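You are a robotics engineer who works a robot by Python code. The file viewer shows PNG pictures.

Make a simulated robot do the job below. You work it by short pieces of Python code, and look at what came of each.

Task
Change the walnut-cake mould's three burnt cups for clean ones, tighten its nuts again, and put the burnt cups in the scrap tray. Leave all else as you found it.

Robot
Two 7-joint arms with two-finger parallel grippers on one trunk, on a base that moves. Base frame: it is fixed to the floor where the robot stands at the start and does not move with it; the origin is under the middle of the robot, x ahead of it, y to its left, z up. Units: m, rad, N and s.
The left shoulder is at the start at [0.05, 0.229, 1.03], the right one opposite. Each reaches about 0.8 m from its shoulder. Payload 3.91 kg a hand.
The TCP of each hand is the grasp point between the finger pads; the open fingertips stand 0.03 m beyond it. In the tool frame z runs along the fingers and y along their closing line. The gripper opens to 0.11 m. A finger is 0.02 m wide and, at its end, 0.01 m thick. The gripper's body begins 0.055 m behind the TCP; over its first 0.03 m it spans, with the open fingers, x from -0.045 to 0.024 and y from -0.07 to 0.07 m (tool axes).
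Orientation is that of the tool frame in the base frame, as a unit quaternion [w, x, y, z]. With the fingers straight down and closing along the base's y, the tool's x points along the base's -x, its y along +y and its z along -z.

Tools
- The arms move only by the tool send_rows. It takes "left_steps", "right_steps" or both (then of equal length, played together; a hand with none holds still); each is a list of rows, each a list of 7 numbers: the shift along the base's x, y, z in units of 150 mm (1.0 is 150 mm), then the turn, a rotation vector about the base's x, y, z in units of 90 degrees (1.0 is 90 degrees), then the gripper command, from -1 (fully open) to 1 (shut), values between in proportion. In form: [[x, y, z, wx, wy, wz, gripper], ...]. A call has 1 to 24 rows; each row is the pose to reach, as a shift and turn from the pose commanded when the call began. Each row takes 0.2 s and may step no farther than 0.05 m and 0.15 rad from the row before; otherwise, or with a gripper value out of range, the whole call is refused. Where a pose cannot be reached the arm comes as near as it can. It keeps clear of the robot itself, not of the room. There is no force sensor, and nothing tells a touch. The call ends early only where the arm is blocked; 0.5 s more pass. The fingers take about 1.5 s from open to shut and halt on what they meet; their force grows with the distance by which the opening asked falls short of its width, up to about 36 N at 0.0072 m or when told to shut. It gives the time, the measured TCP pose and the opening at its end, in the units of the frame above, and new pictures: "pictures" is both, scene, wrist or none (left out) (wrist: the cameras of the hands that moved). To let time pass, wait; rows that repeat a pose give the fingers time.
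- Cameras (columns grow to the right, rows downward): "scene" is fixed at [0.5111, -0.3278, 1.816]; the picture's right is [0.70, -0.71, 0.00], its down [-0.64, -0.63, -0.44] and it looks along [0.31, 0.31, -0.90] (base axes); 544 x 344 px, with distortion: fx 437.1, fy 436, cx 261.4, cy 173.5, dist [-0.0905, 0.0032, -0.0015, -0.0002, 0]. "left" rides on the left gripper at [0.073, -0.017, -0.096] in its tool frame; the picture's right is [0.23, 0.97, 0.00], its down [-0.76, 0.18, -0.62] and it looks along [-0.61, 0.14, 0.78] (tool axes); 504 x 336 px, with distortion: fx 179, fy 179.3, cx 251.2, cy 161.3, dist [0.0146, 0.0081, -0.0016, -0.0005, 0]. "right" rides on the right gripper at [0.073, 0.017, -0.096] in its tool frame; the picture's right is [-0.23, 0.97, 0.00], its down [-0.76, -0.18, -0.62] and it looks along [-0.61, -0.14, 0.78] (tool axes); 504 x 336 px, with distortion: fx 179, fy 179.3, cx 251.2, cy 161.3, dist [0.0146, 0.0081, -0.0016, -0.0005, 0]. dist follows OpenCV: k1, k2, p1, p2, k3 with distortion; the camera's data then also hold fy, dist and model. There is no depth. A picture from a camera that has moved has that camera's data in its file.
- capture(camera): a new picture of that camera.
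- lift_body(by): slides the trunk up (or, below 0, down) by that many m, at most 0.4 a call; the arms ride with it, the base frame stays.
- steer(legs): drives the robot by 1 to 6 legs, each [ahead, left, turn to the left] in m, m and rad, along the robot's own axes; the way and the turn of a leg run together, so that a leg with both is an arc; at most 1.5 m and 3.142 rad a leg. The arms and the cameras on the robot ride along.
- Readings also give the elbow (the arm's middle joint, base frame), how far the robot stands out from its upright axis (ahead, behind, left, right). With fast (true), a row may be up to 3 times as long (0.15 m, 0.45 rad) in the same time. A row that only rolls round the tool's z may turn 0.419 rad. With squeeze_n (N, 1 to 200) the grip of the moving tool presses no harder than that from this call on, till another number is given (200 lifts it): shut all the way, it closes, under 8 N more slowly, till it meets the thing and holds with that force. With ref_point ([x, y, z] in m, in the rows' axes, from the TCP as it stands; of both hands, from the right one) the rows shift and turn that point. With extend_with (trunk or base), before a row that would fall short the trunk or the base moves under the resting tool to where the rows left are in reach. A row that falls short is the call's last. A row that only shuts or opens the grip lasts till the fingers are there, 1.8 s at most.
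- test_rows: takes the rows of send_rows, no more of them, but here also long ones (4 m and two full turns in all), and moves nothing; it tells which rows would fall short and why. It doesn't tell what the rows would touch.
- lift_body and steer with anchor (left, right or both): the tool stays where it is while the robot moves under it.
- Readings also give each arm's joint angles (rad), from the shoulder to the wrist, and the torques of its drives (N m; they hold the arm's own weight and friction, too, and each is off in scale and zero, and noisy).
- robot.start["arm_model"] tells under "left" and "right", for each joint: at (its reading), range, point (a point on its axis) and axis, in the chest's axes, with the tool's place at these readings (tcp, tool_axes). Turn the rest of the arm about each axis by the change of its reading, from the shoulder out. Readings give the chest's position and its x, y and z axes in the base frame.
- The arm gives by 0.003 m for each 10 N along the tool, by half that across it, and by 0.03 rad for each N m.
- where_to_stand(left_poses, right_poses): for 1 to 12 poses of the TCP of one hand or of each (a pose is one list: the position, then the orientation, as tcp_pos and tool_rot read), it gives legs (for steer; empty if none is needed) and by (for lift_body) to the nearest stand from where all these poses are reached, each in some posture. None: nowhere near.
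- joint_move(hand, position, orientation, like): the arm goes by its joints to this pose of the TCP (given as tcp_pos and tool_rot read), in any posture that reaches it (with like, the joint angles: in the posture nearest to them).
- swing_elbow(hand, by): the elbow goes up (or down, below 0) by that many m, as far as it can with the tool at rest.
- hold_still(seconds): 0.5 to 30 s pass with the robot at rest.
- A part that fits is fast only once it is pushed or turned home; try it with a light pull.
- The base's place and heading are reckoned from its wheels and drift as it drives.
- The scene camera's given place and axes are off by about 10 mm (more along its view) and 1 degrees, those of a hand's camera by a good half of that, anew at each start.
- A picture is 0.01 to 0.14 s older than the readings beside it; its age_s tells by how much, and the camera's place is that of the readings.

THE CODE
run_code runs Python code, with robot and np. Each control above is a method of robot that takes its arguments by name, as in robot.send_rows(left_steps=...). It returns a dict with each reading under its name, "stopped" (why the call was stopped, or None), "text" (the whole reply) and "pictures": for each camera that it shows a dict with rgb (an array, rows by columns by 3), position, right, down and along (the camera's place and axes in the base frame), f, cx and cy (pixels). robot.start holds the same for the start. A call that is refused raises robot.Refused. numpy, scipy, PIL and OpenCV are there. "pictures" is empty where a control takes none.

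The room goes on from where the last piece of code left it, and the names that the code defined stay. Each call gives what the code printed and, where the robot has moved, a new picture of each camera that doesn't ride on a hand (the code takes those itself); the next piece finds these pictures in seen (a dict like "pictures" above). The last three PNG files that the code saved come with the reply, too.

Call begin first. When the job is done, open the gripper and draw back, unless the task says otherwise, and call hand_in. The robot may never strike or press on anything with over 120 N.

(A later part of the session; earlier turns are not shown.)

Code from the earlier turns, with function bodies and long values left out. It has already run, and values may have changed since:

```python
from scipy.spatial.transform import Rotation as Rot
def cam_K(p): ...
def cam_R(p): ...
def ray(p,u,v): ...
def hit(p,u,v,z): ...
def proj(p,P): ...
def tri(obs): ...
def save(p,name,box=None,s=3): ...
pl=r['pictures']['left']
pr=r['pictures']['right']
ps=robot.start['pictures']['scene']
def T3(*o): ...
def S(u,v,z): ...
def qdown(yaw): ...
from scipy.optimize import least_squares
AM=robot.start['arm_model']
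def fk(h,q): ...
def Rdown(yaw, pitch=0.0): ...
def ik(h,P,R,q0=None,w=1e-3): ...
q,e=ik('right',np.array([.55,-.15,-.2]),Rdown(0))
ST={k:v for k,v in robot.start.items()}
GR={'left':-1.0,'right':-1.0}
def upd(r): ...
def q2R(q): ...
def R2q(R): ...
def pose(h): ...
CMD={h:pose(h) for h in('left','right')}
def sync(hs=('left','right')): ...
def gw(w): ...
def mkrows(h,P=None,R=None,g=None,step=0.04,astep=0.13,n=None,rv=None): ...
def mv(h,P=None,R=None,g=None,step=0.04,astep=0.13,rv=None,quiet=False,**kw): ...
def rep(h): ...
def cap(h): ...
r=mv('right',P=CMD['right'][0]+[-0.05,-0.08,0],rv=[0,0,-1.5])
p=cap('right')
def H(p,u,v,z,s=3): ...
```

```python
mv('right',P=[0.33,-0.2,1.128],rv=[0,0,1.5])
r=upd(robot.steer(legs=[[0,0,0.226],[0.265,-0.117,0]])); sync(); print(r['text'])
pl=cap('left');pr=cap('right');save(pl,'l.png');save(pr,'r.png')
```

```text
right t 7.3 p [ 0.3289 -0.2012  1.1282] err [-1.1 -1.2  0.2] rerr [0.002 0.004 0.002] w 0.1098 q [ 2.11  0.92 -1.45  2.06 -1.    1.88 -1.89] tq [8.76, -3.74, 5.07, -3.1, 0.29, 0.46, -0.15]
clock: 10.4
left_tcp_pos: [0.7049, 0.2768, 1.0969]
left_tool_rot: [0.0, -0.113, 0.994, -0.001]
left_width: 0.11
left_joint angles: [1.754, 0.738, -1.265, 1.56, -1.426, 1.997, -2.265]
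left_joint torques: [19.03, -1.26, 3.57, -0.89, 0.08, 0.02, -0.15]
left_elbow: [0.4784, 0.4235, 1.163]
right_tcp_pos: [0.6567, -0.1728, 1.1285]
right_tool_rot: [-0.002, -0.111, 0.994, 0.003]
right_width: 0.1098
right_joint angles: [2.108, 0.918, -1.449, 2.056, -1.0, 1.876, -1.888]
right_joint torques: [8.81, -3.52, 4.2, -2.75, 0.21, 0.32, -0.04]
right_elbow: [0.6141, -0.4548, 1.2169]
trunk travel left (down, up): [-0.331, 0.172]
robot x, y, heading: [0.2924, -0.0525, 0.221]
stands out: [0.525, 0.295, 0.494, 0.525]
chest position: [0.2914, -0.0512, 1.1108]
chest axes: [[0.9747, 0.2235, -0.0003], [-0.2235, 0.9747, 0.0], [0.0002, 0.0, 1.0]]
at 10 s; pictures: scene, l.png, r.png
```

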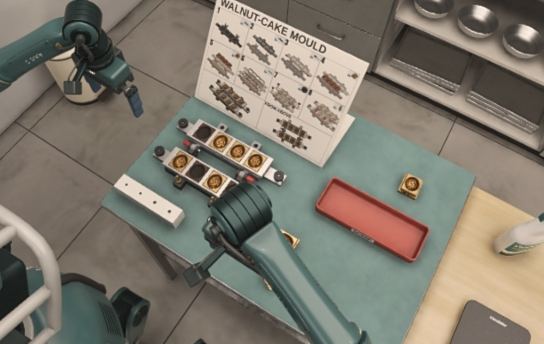

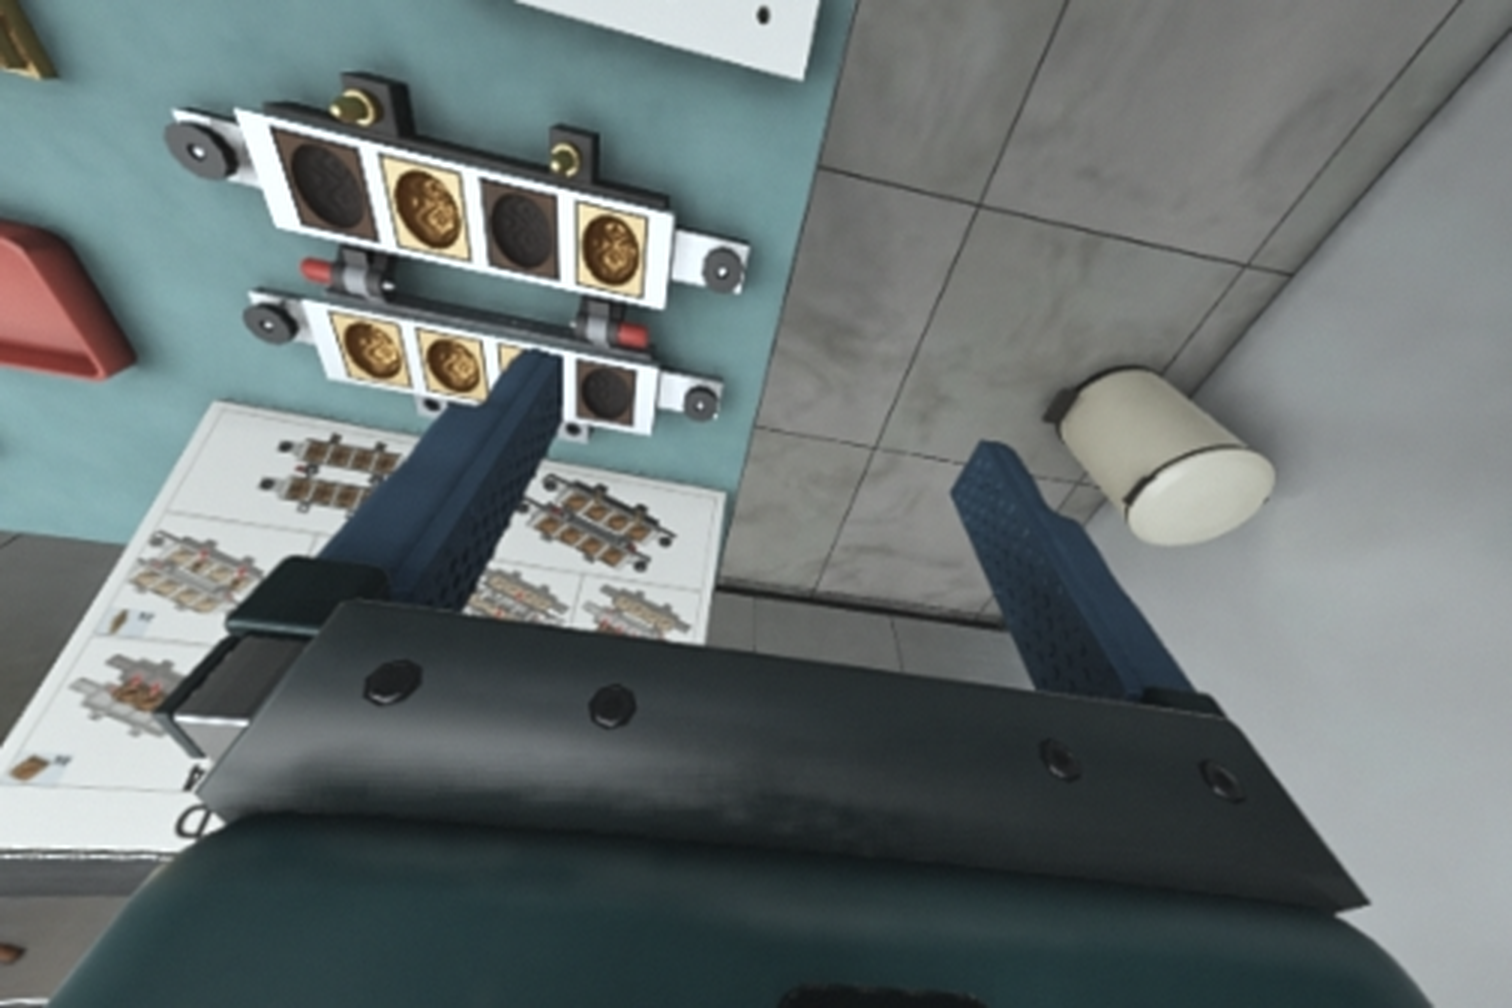

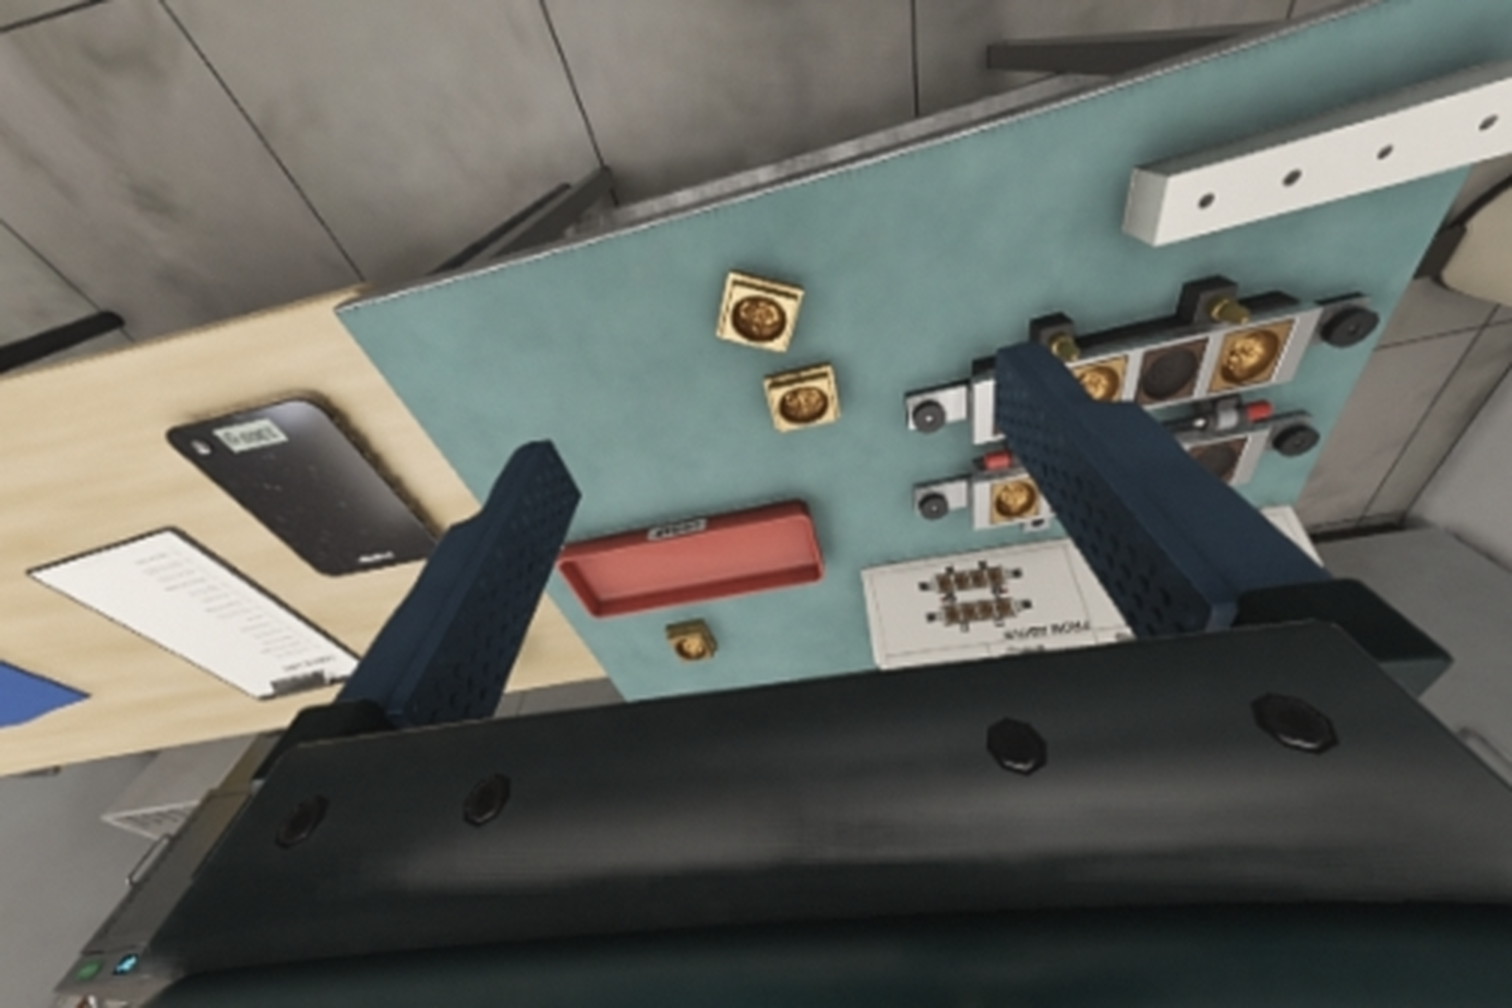

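```python
TH=0.222; O=np.array([0.2924,-0.0525,0.]); RW=Rot.from_euler('z',TH).as_matrix()
def B(p): return O+RW@np.array(p,float)
def W(p): return RW.T@(np.array(p,float)-O)
def RD(yaw=0.,pitch=0.): return Rdown(TH+yaw,pitch)
def TW(*o,s=3):
    X,res=tri([(p,(u+.5)/s-.5,(v+.5)/s-.5) for p,u,v in o]); return np.round(W(X),4),res
def HW(p,u,v,z,s=3): return np.round(W(hit(p,(u+.5)/s-.5,(v+.5)/s-.5,z)),4)
V0=[pl,pr]
print('NL',TW((pl,722,271),(pr,1356,326)))
print('NR',TW((pl,198,151),(pr,929,417)))
print('FL',TW((pl,702,405),(pr,1302,440)))
print('FR',TW((pl,268,324),(pr,932,506)))
print('hole1',TW((pl,763,15),(pr,1488,122)))
print('signBR',TW((pl,216,403),(pr,862,570)))
print('signBL',TW((pl,726,492),(pr,1290,506)))
print('signTR',TW((ps,1107,190),(pl,-70,860)))
for x in (0.72,0.75,0.78,0.81):
    d=ray(ps,1107/3,190/3);o=W(ps['position']);d=RW.T@d;print(o+d*(x-o[0])/d[0])
```

```text
NL (array([0.5155, 0.2187, 0.8315]), [array([-0.2,  0.4]), array([ 0.3, -0.4])])
NR (array([ 0.5267, -0.0863,  0.8224]), [array([-0.2,  0.4]), array([ 0.1, -0.3])])
FL (array([0.6194, 0.2228, 0.8292]), [array([-0.5,  0.9]), array([ 0.3, -0.9])])
FR (array([ 0.6327, -0.0856,  0.8191]), [array([-0.3,  0.6]), array([ 0. , -0.5])])
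hole1 (array([0.3899, 0.2151, 0.8468]), [array([-0.1,  0.1]), array([ 0.1, -0.1])])
signBR (array([ 0.7286, -0.1618,  0.8006]), [array([-0.5,  0.8]), array([ 0. , -0.7])])
signBL (array([0.7188, 0.2602, 0.81  ]), [array([-0.7,  1.5]), array([ 0.2, -1.6])])
signTR (array([ 0.8559, -0.1609,  1.0555]), [array([-0.9, -9.4]), array([ -3.5, -12.2])])
[ 0.72       -0.19877633  1.18032964]
[ 0.75       -0.19254023  1.14671306]
[ 0.78       -0.18630413  1.11309648]
[ 0.81       -0.18006803  1.0794799 ]
at 10 s; pictures: none, as the robot has not moved
```

```python
mv('left',B([0.62,0.16,1.06]),RD(0,0.6))
mv('left',B([0.70,0.15,1.03]),RD(0,0.65))
a=cap('left');save(a['rgb'][::-1,::-1].copy(),'a.png',box=(40,100,464,336),s=4)
mv('left',B([0.70,-0.03,1.03]),RD(0,0.65))
b=cap('left');save(b['rgb'][::-1,::-1].copy(),'b.png',box=(40,100,464,336),s=4)
```

```text
left t 11.9 p [0.8584 0.2397 1.062 ] err [-3.6 -0.4  2. ] rerr [-0.001 -0.    -0.002] w 0.11 q [ 1.73  0.57 -1.48  1.48 -1.92  1.39 -2.23] tq [21.4, -0.72, 4.16, -1.32, -0.44, -0.42, -0.08]
left t 13.0 p [0.9446 0.2497 1.0274] err [ 2.4  1.8 -2.6] rerr [-0.001  0.007 -0.002] w 0.11 q [ 1.66  0.36 -1.5   1.04 -1.96  1.2  -2.42] tq [25.65, -0.77, 3.12, -0.18, -0.38, -0.46, -0.05]
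left t 14.5 p [0.9806 0.0759 1.0291] err [-1.2  3.5 -0.9] rerr [ 0.004  0.006 -0.003] w 0.11 q [ 1.68 -0.19 -1.52  0.53 -1.98  1.2  -2.37] tq [25.12, 0.29, 1.19, -0.42, -0.4, -0.53, -0.1]
at 14 s; pictures: scene, a.png, b.png
```

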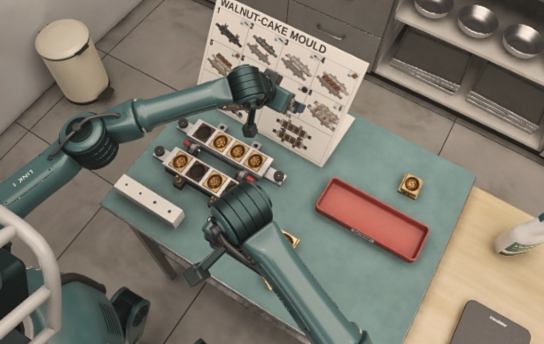

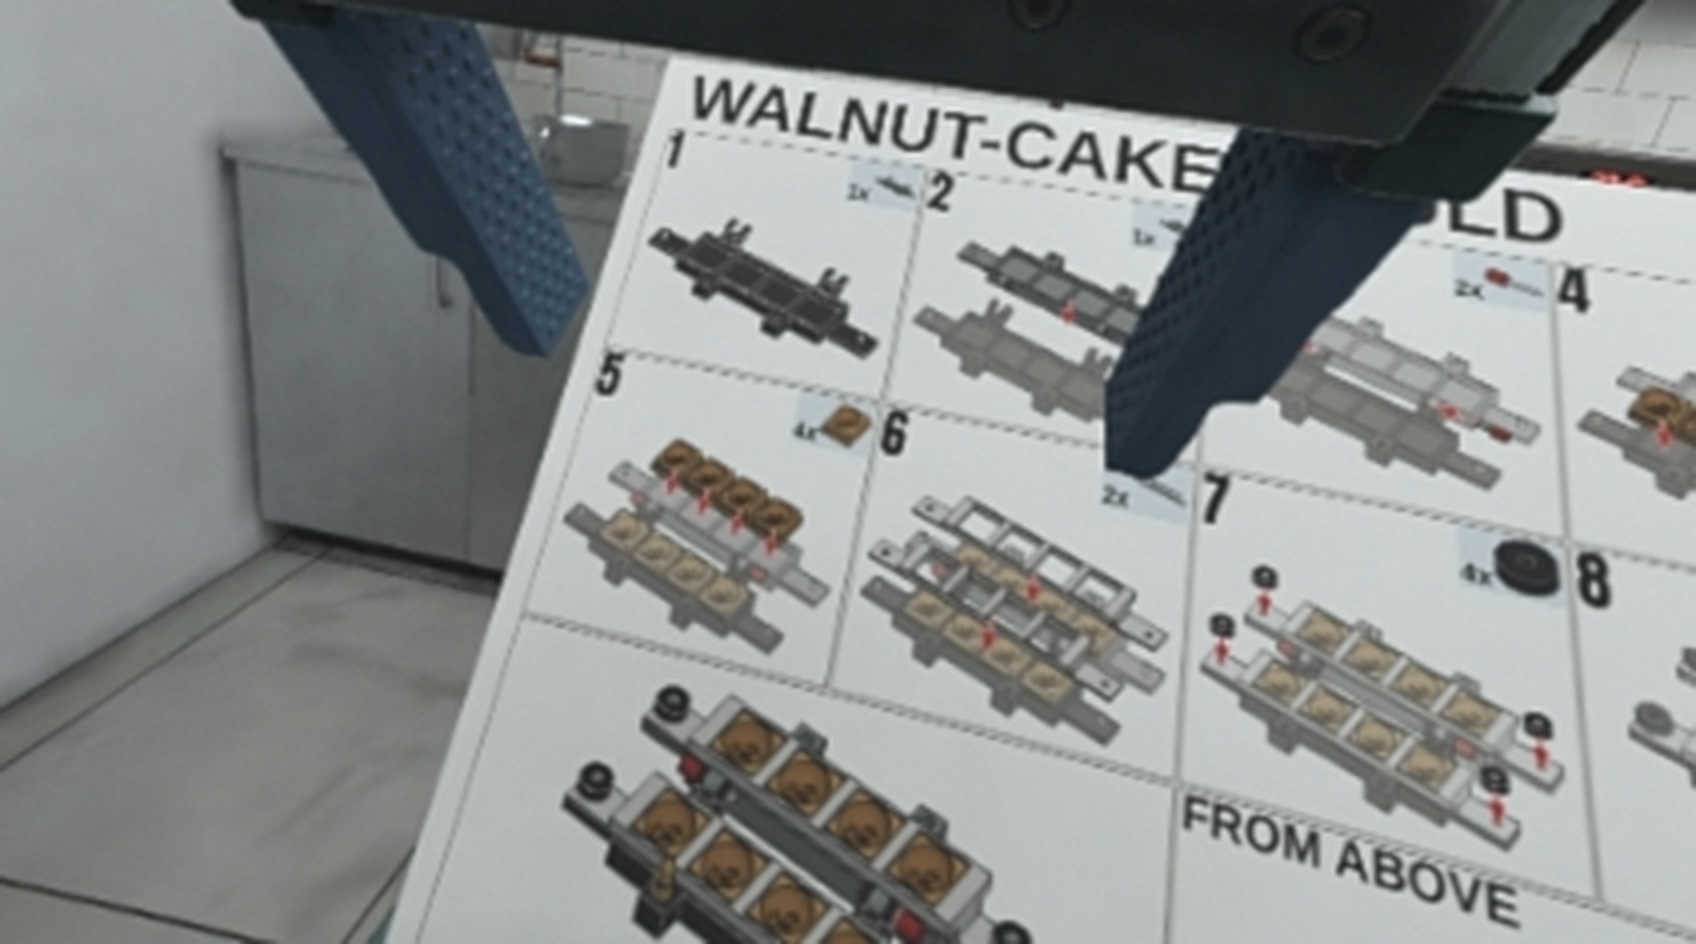

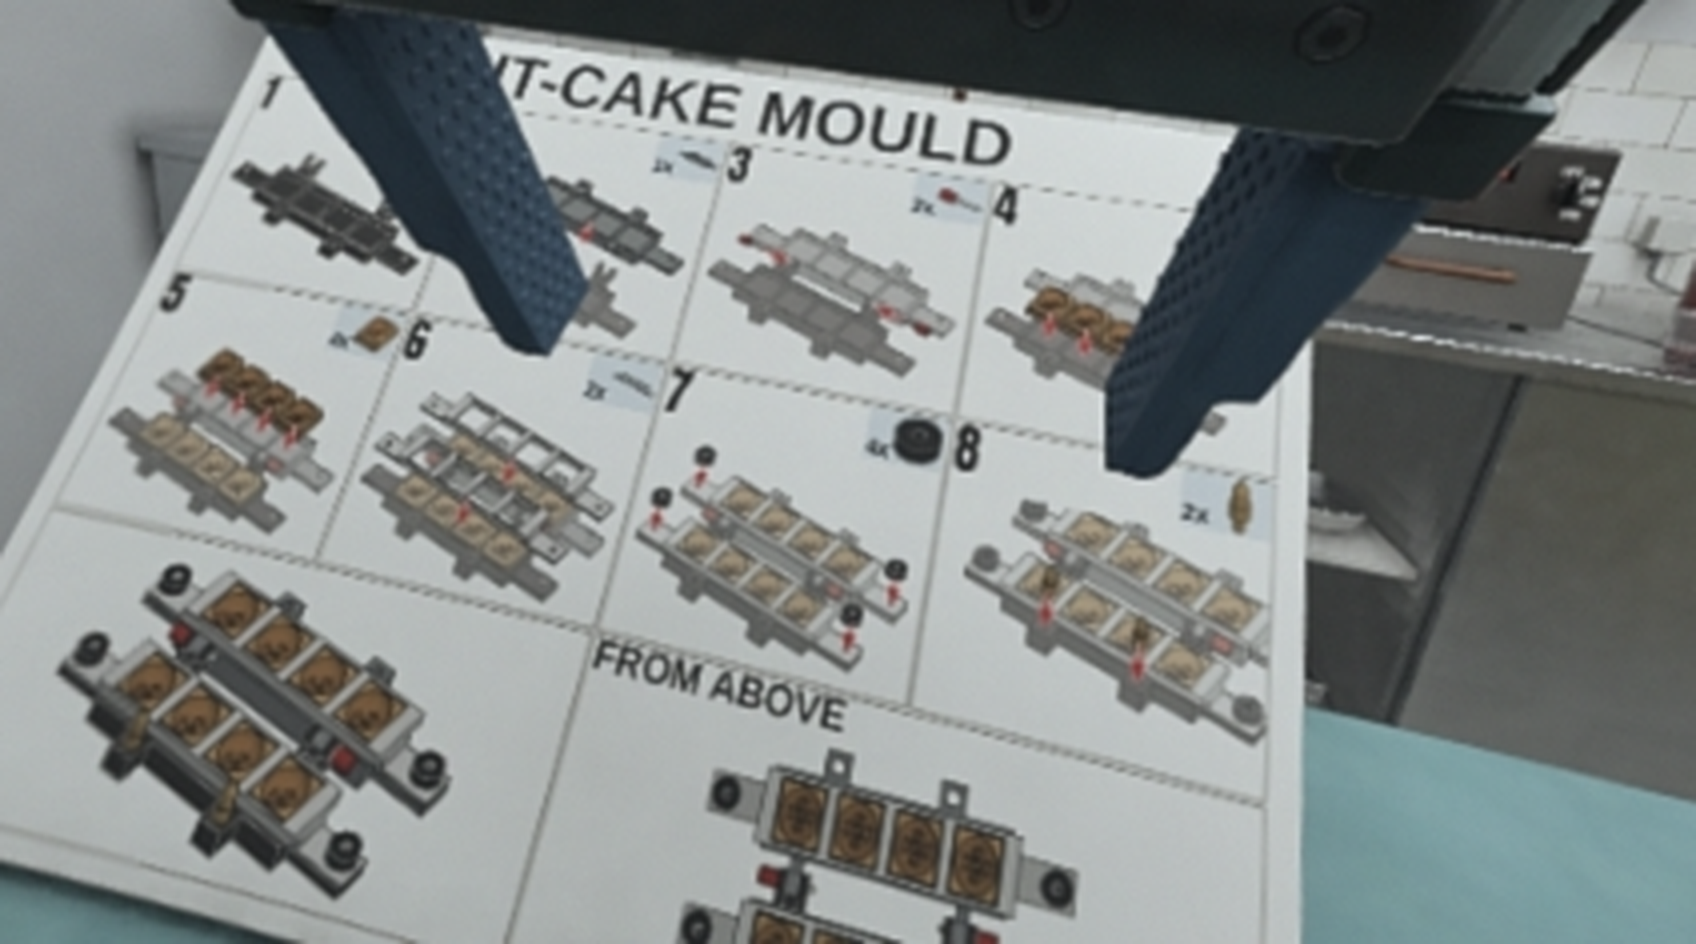

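```python
VL=[]
def look(h,P,yaw,pitch=0.,lst=None,rv=None):
    mv(h,B(P),RD(yaw,pitch),rv=rv,quiet=True)
    upd(robot.hold_still(seconds=0.5)); rep(h)
    p=cap(h)
    if lst is not None: lst.append(p)
    return p
mv('left',B([0.6,0.10,1.04]),RD(0,0.3))
a=look('left',[0.55,0.16,0.95],0,lst=VL); save(a,'a.png',box=(40,0,464,236),s=4)
a=look('left',[0.52,0.0,0.95],0,lst=VL); save(a,'b.png',box=(40,0,464,236),s=4)
a=look('left',[0.47,0.12,0.93],0,0.3,lst=VL); save(a,'c.png',box=(40,0,464,236),s=4)
```

```text
left t 16.0 p [0.8552 0.1799 1.0414] err [-0.5  2.7  1.4] rerr [-0.001  0.001 -0.003] w 0.11 q [ 1.72  0.34 -1.44  1.22 -1.74  1.59 -2.29] tq [24.25, -1.08, 3.95, -0.86, -0.04, -0.15, -0.16]
left t 17.8 p [0.7947 0.2244 0.9488] err [ 1.  -0.3 -1.2] rerr [0.004 0.    0.   ] w 0.11 q [ 1.56  0.5  -1.47  1.31 -1.61  1.67 -2.33] tq [23.19, -1.32, 3.83, -0.57, 0.13, -0.03, -0.12]
left t 19.7 p [0.8014 0.0636 0.9512] err [1.8 1.6 1.2] rerr [0.004 0.    0.   ] w 0.11 q [ 1.57  0.13 -1.47  1.2  -1.61  1.67 -2.08] tq [22.63, -0.3, 4.13, -0.26, 0.12, -0.09, -0.08]
left t 21.4 p [0.7241 0.166  0.9289] err [-0.3 -2.  -1.1] rerr [ 0.003  0.001 -0.001] w 0.11 q [ 1.54  0.64 -1.53  1.93 -1.88  1.51 -1.85] tq [19.02, -0.55, 4.05, -0.23, -0.12, -0.09, -0.16]
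at 21 s; pictures: scene, a.png, b.png, c.png
```

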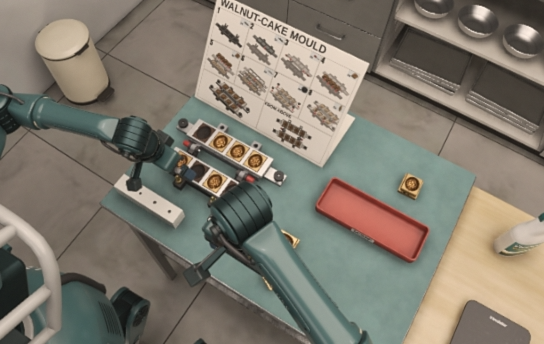

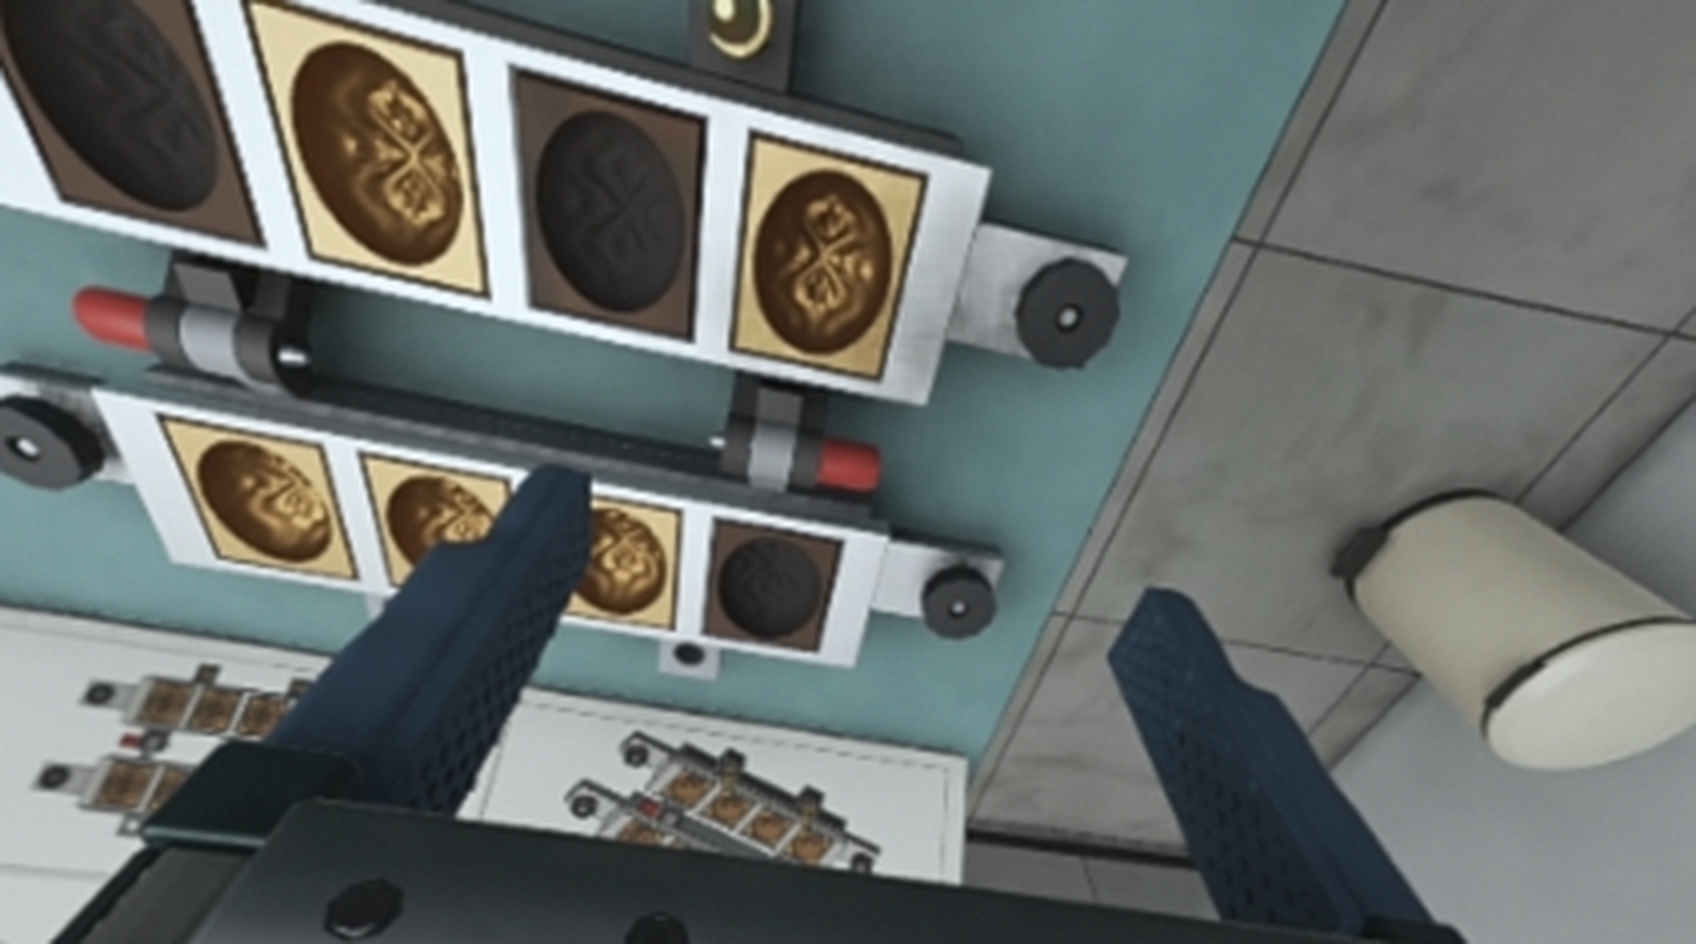

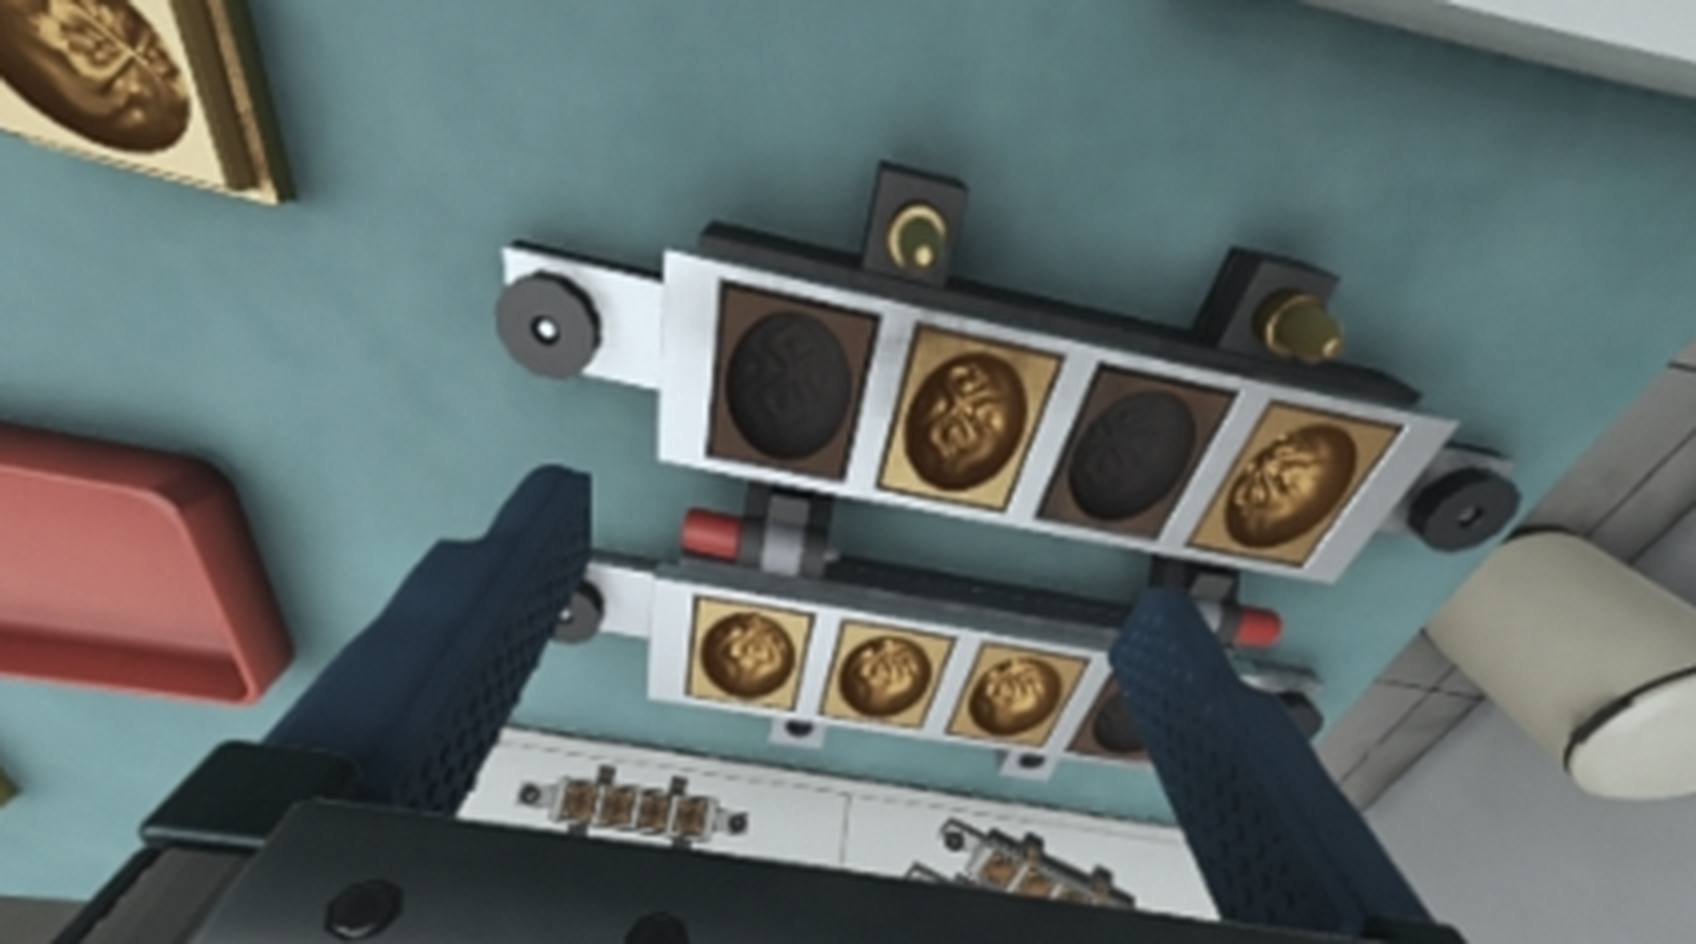

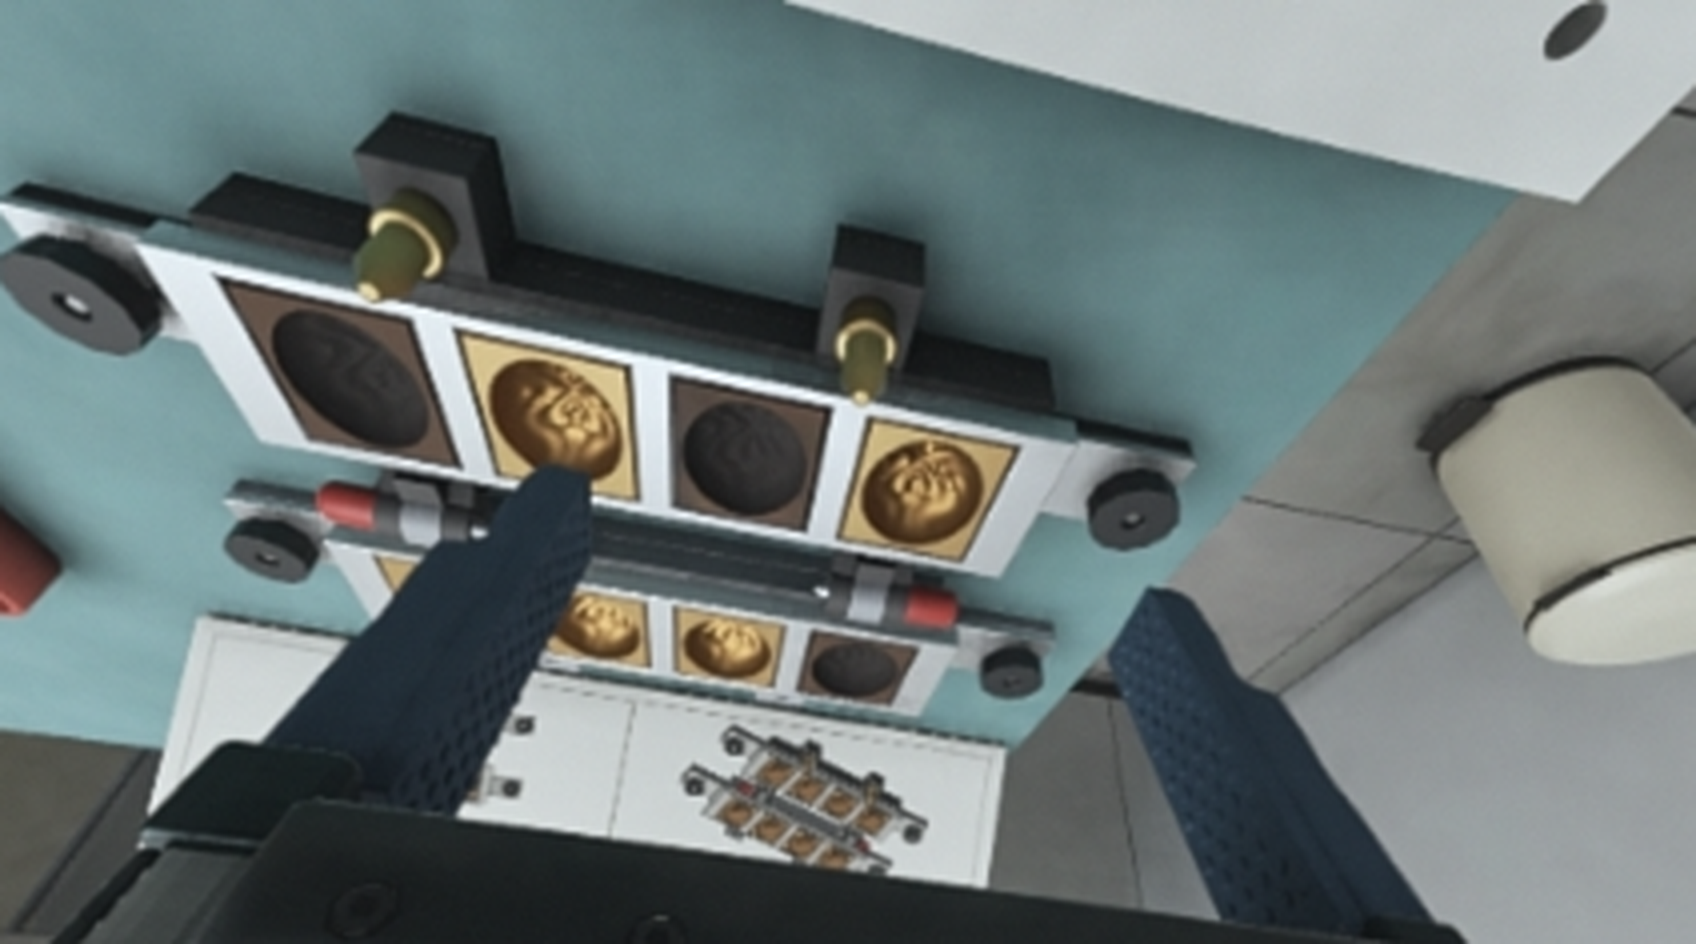

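```python
mv('left',B([0.55,0.08,0.98]),RD(0,0),quiet=True)
a=look('left',[0.57,0.05,0.97],1.57,lst=VL); save(a,'a.png',box=(40,0,464,236),s=4)
a=look('left',[0.54,0.08,0.98],3.14,lst=VL); save(a,'b.png',box=(40,0,464,236),s=4)
a=look('left',[0.57,0.15,0.97],4.71,lst=VL); save(a,'c.png',box=(40,0,464,236),s=4)
```

```text
left t 25.9 p [0.839  0.1228 0.9707] err [1.6 1.  0.7] rerr [-0.001  0.006 -0.   ] w 0.11 q [ 1.62  0.15 -1.48  0.99 -1.58  1.69 -0.73] tq [24.59, -0.17, 3.07, -0.4, 0.15, -0.04, -0.19]
left t 29.5 p [0.8022 0.1447 0.9805] err [0.7 0.3 0.5] rerr [-0.002 -0.002  0.   ] w 0.11 q [ 1.62  0.32 -1.46  1.26 -1.57  1.7   0.94] tq [23.45, -0.8, 3.67, -0.13, 0.13, -0.04, -0.17]
left t 32.9 p [0.8165 0.2208 0.9693] err [ 1.1  1.5 -0.7] rerr [ 0.003 -0.005  0.001] w 0.11 q [ 1.6   0.42 -1.46  1.18 -1.6   1.69  2.33] tq [24.34, -0.97, 3.71, -0.17, 0.08, 0.01, -0.14]
at 33 s; pictures: scene, a.png, b.png, c.png
```

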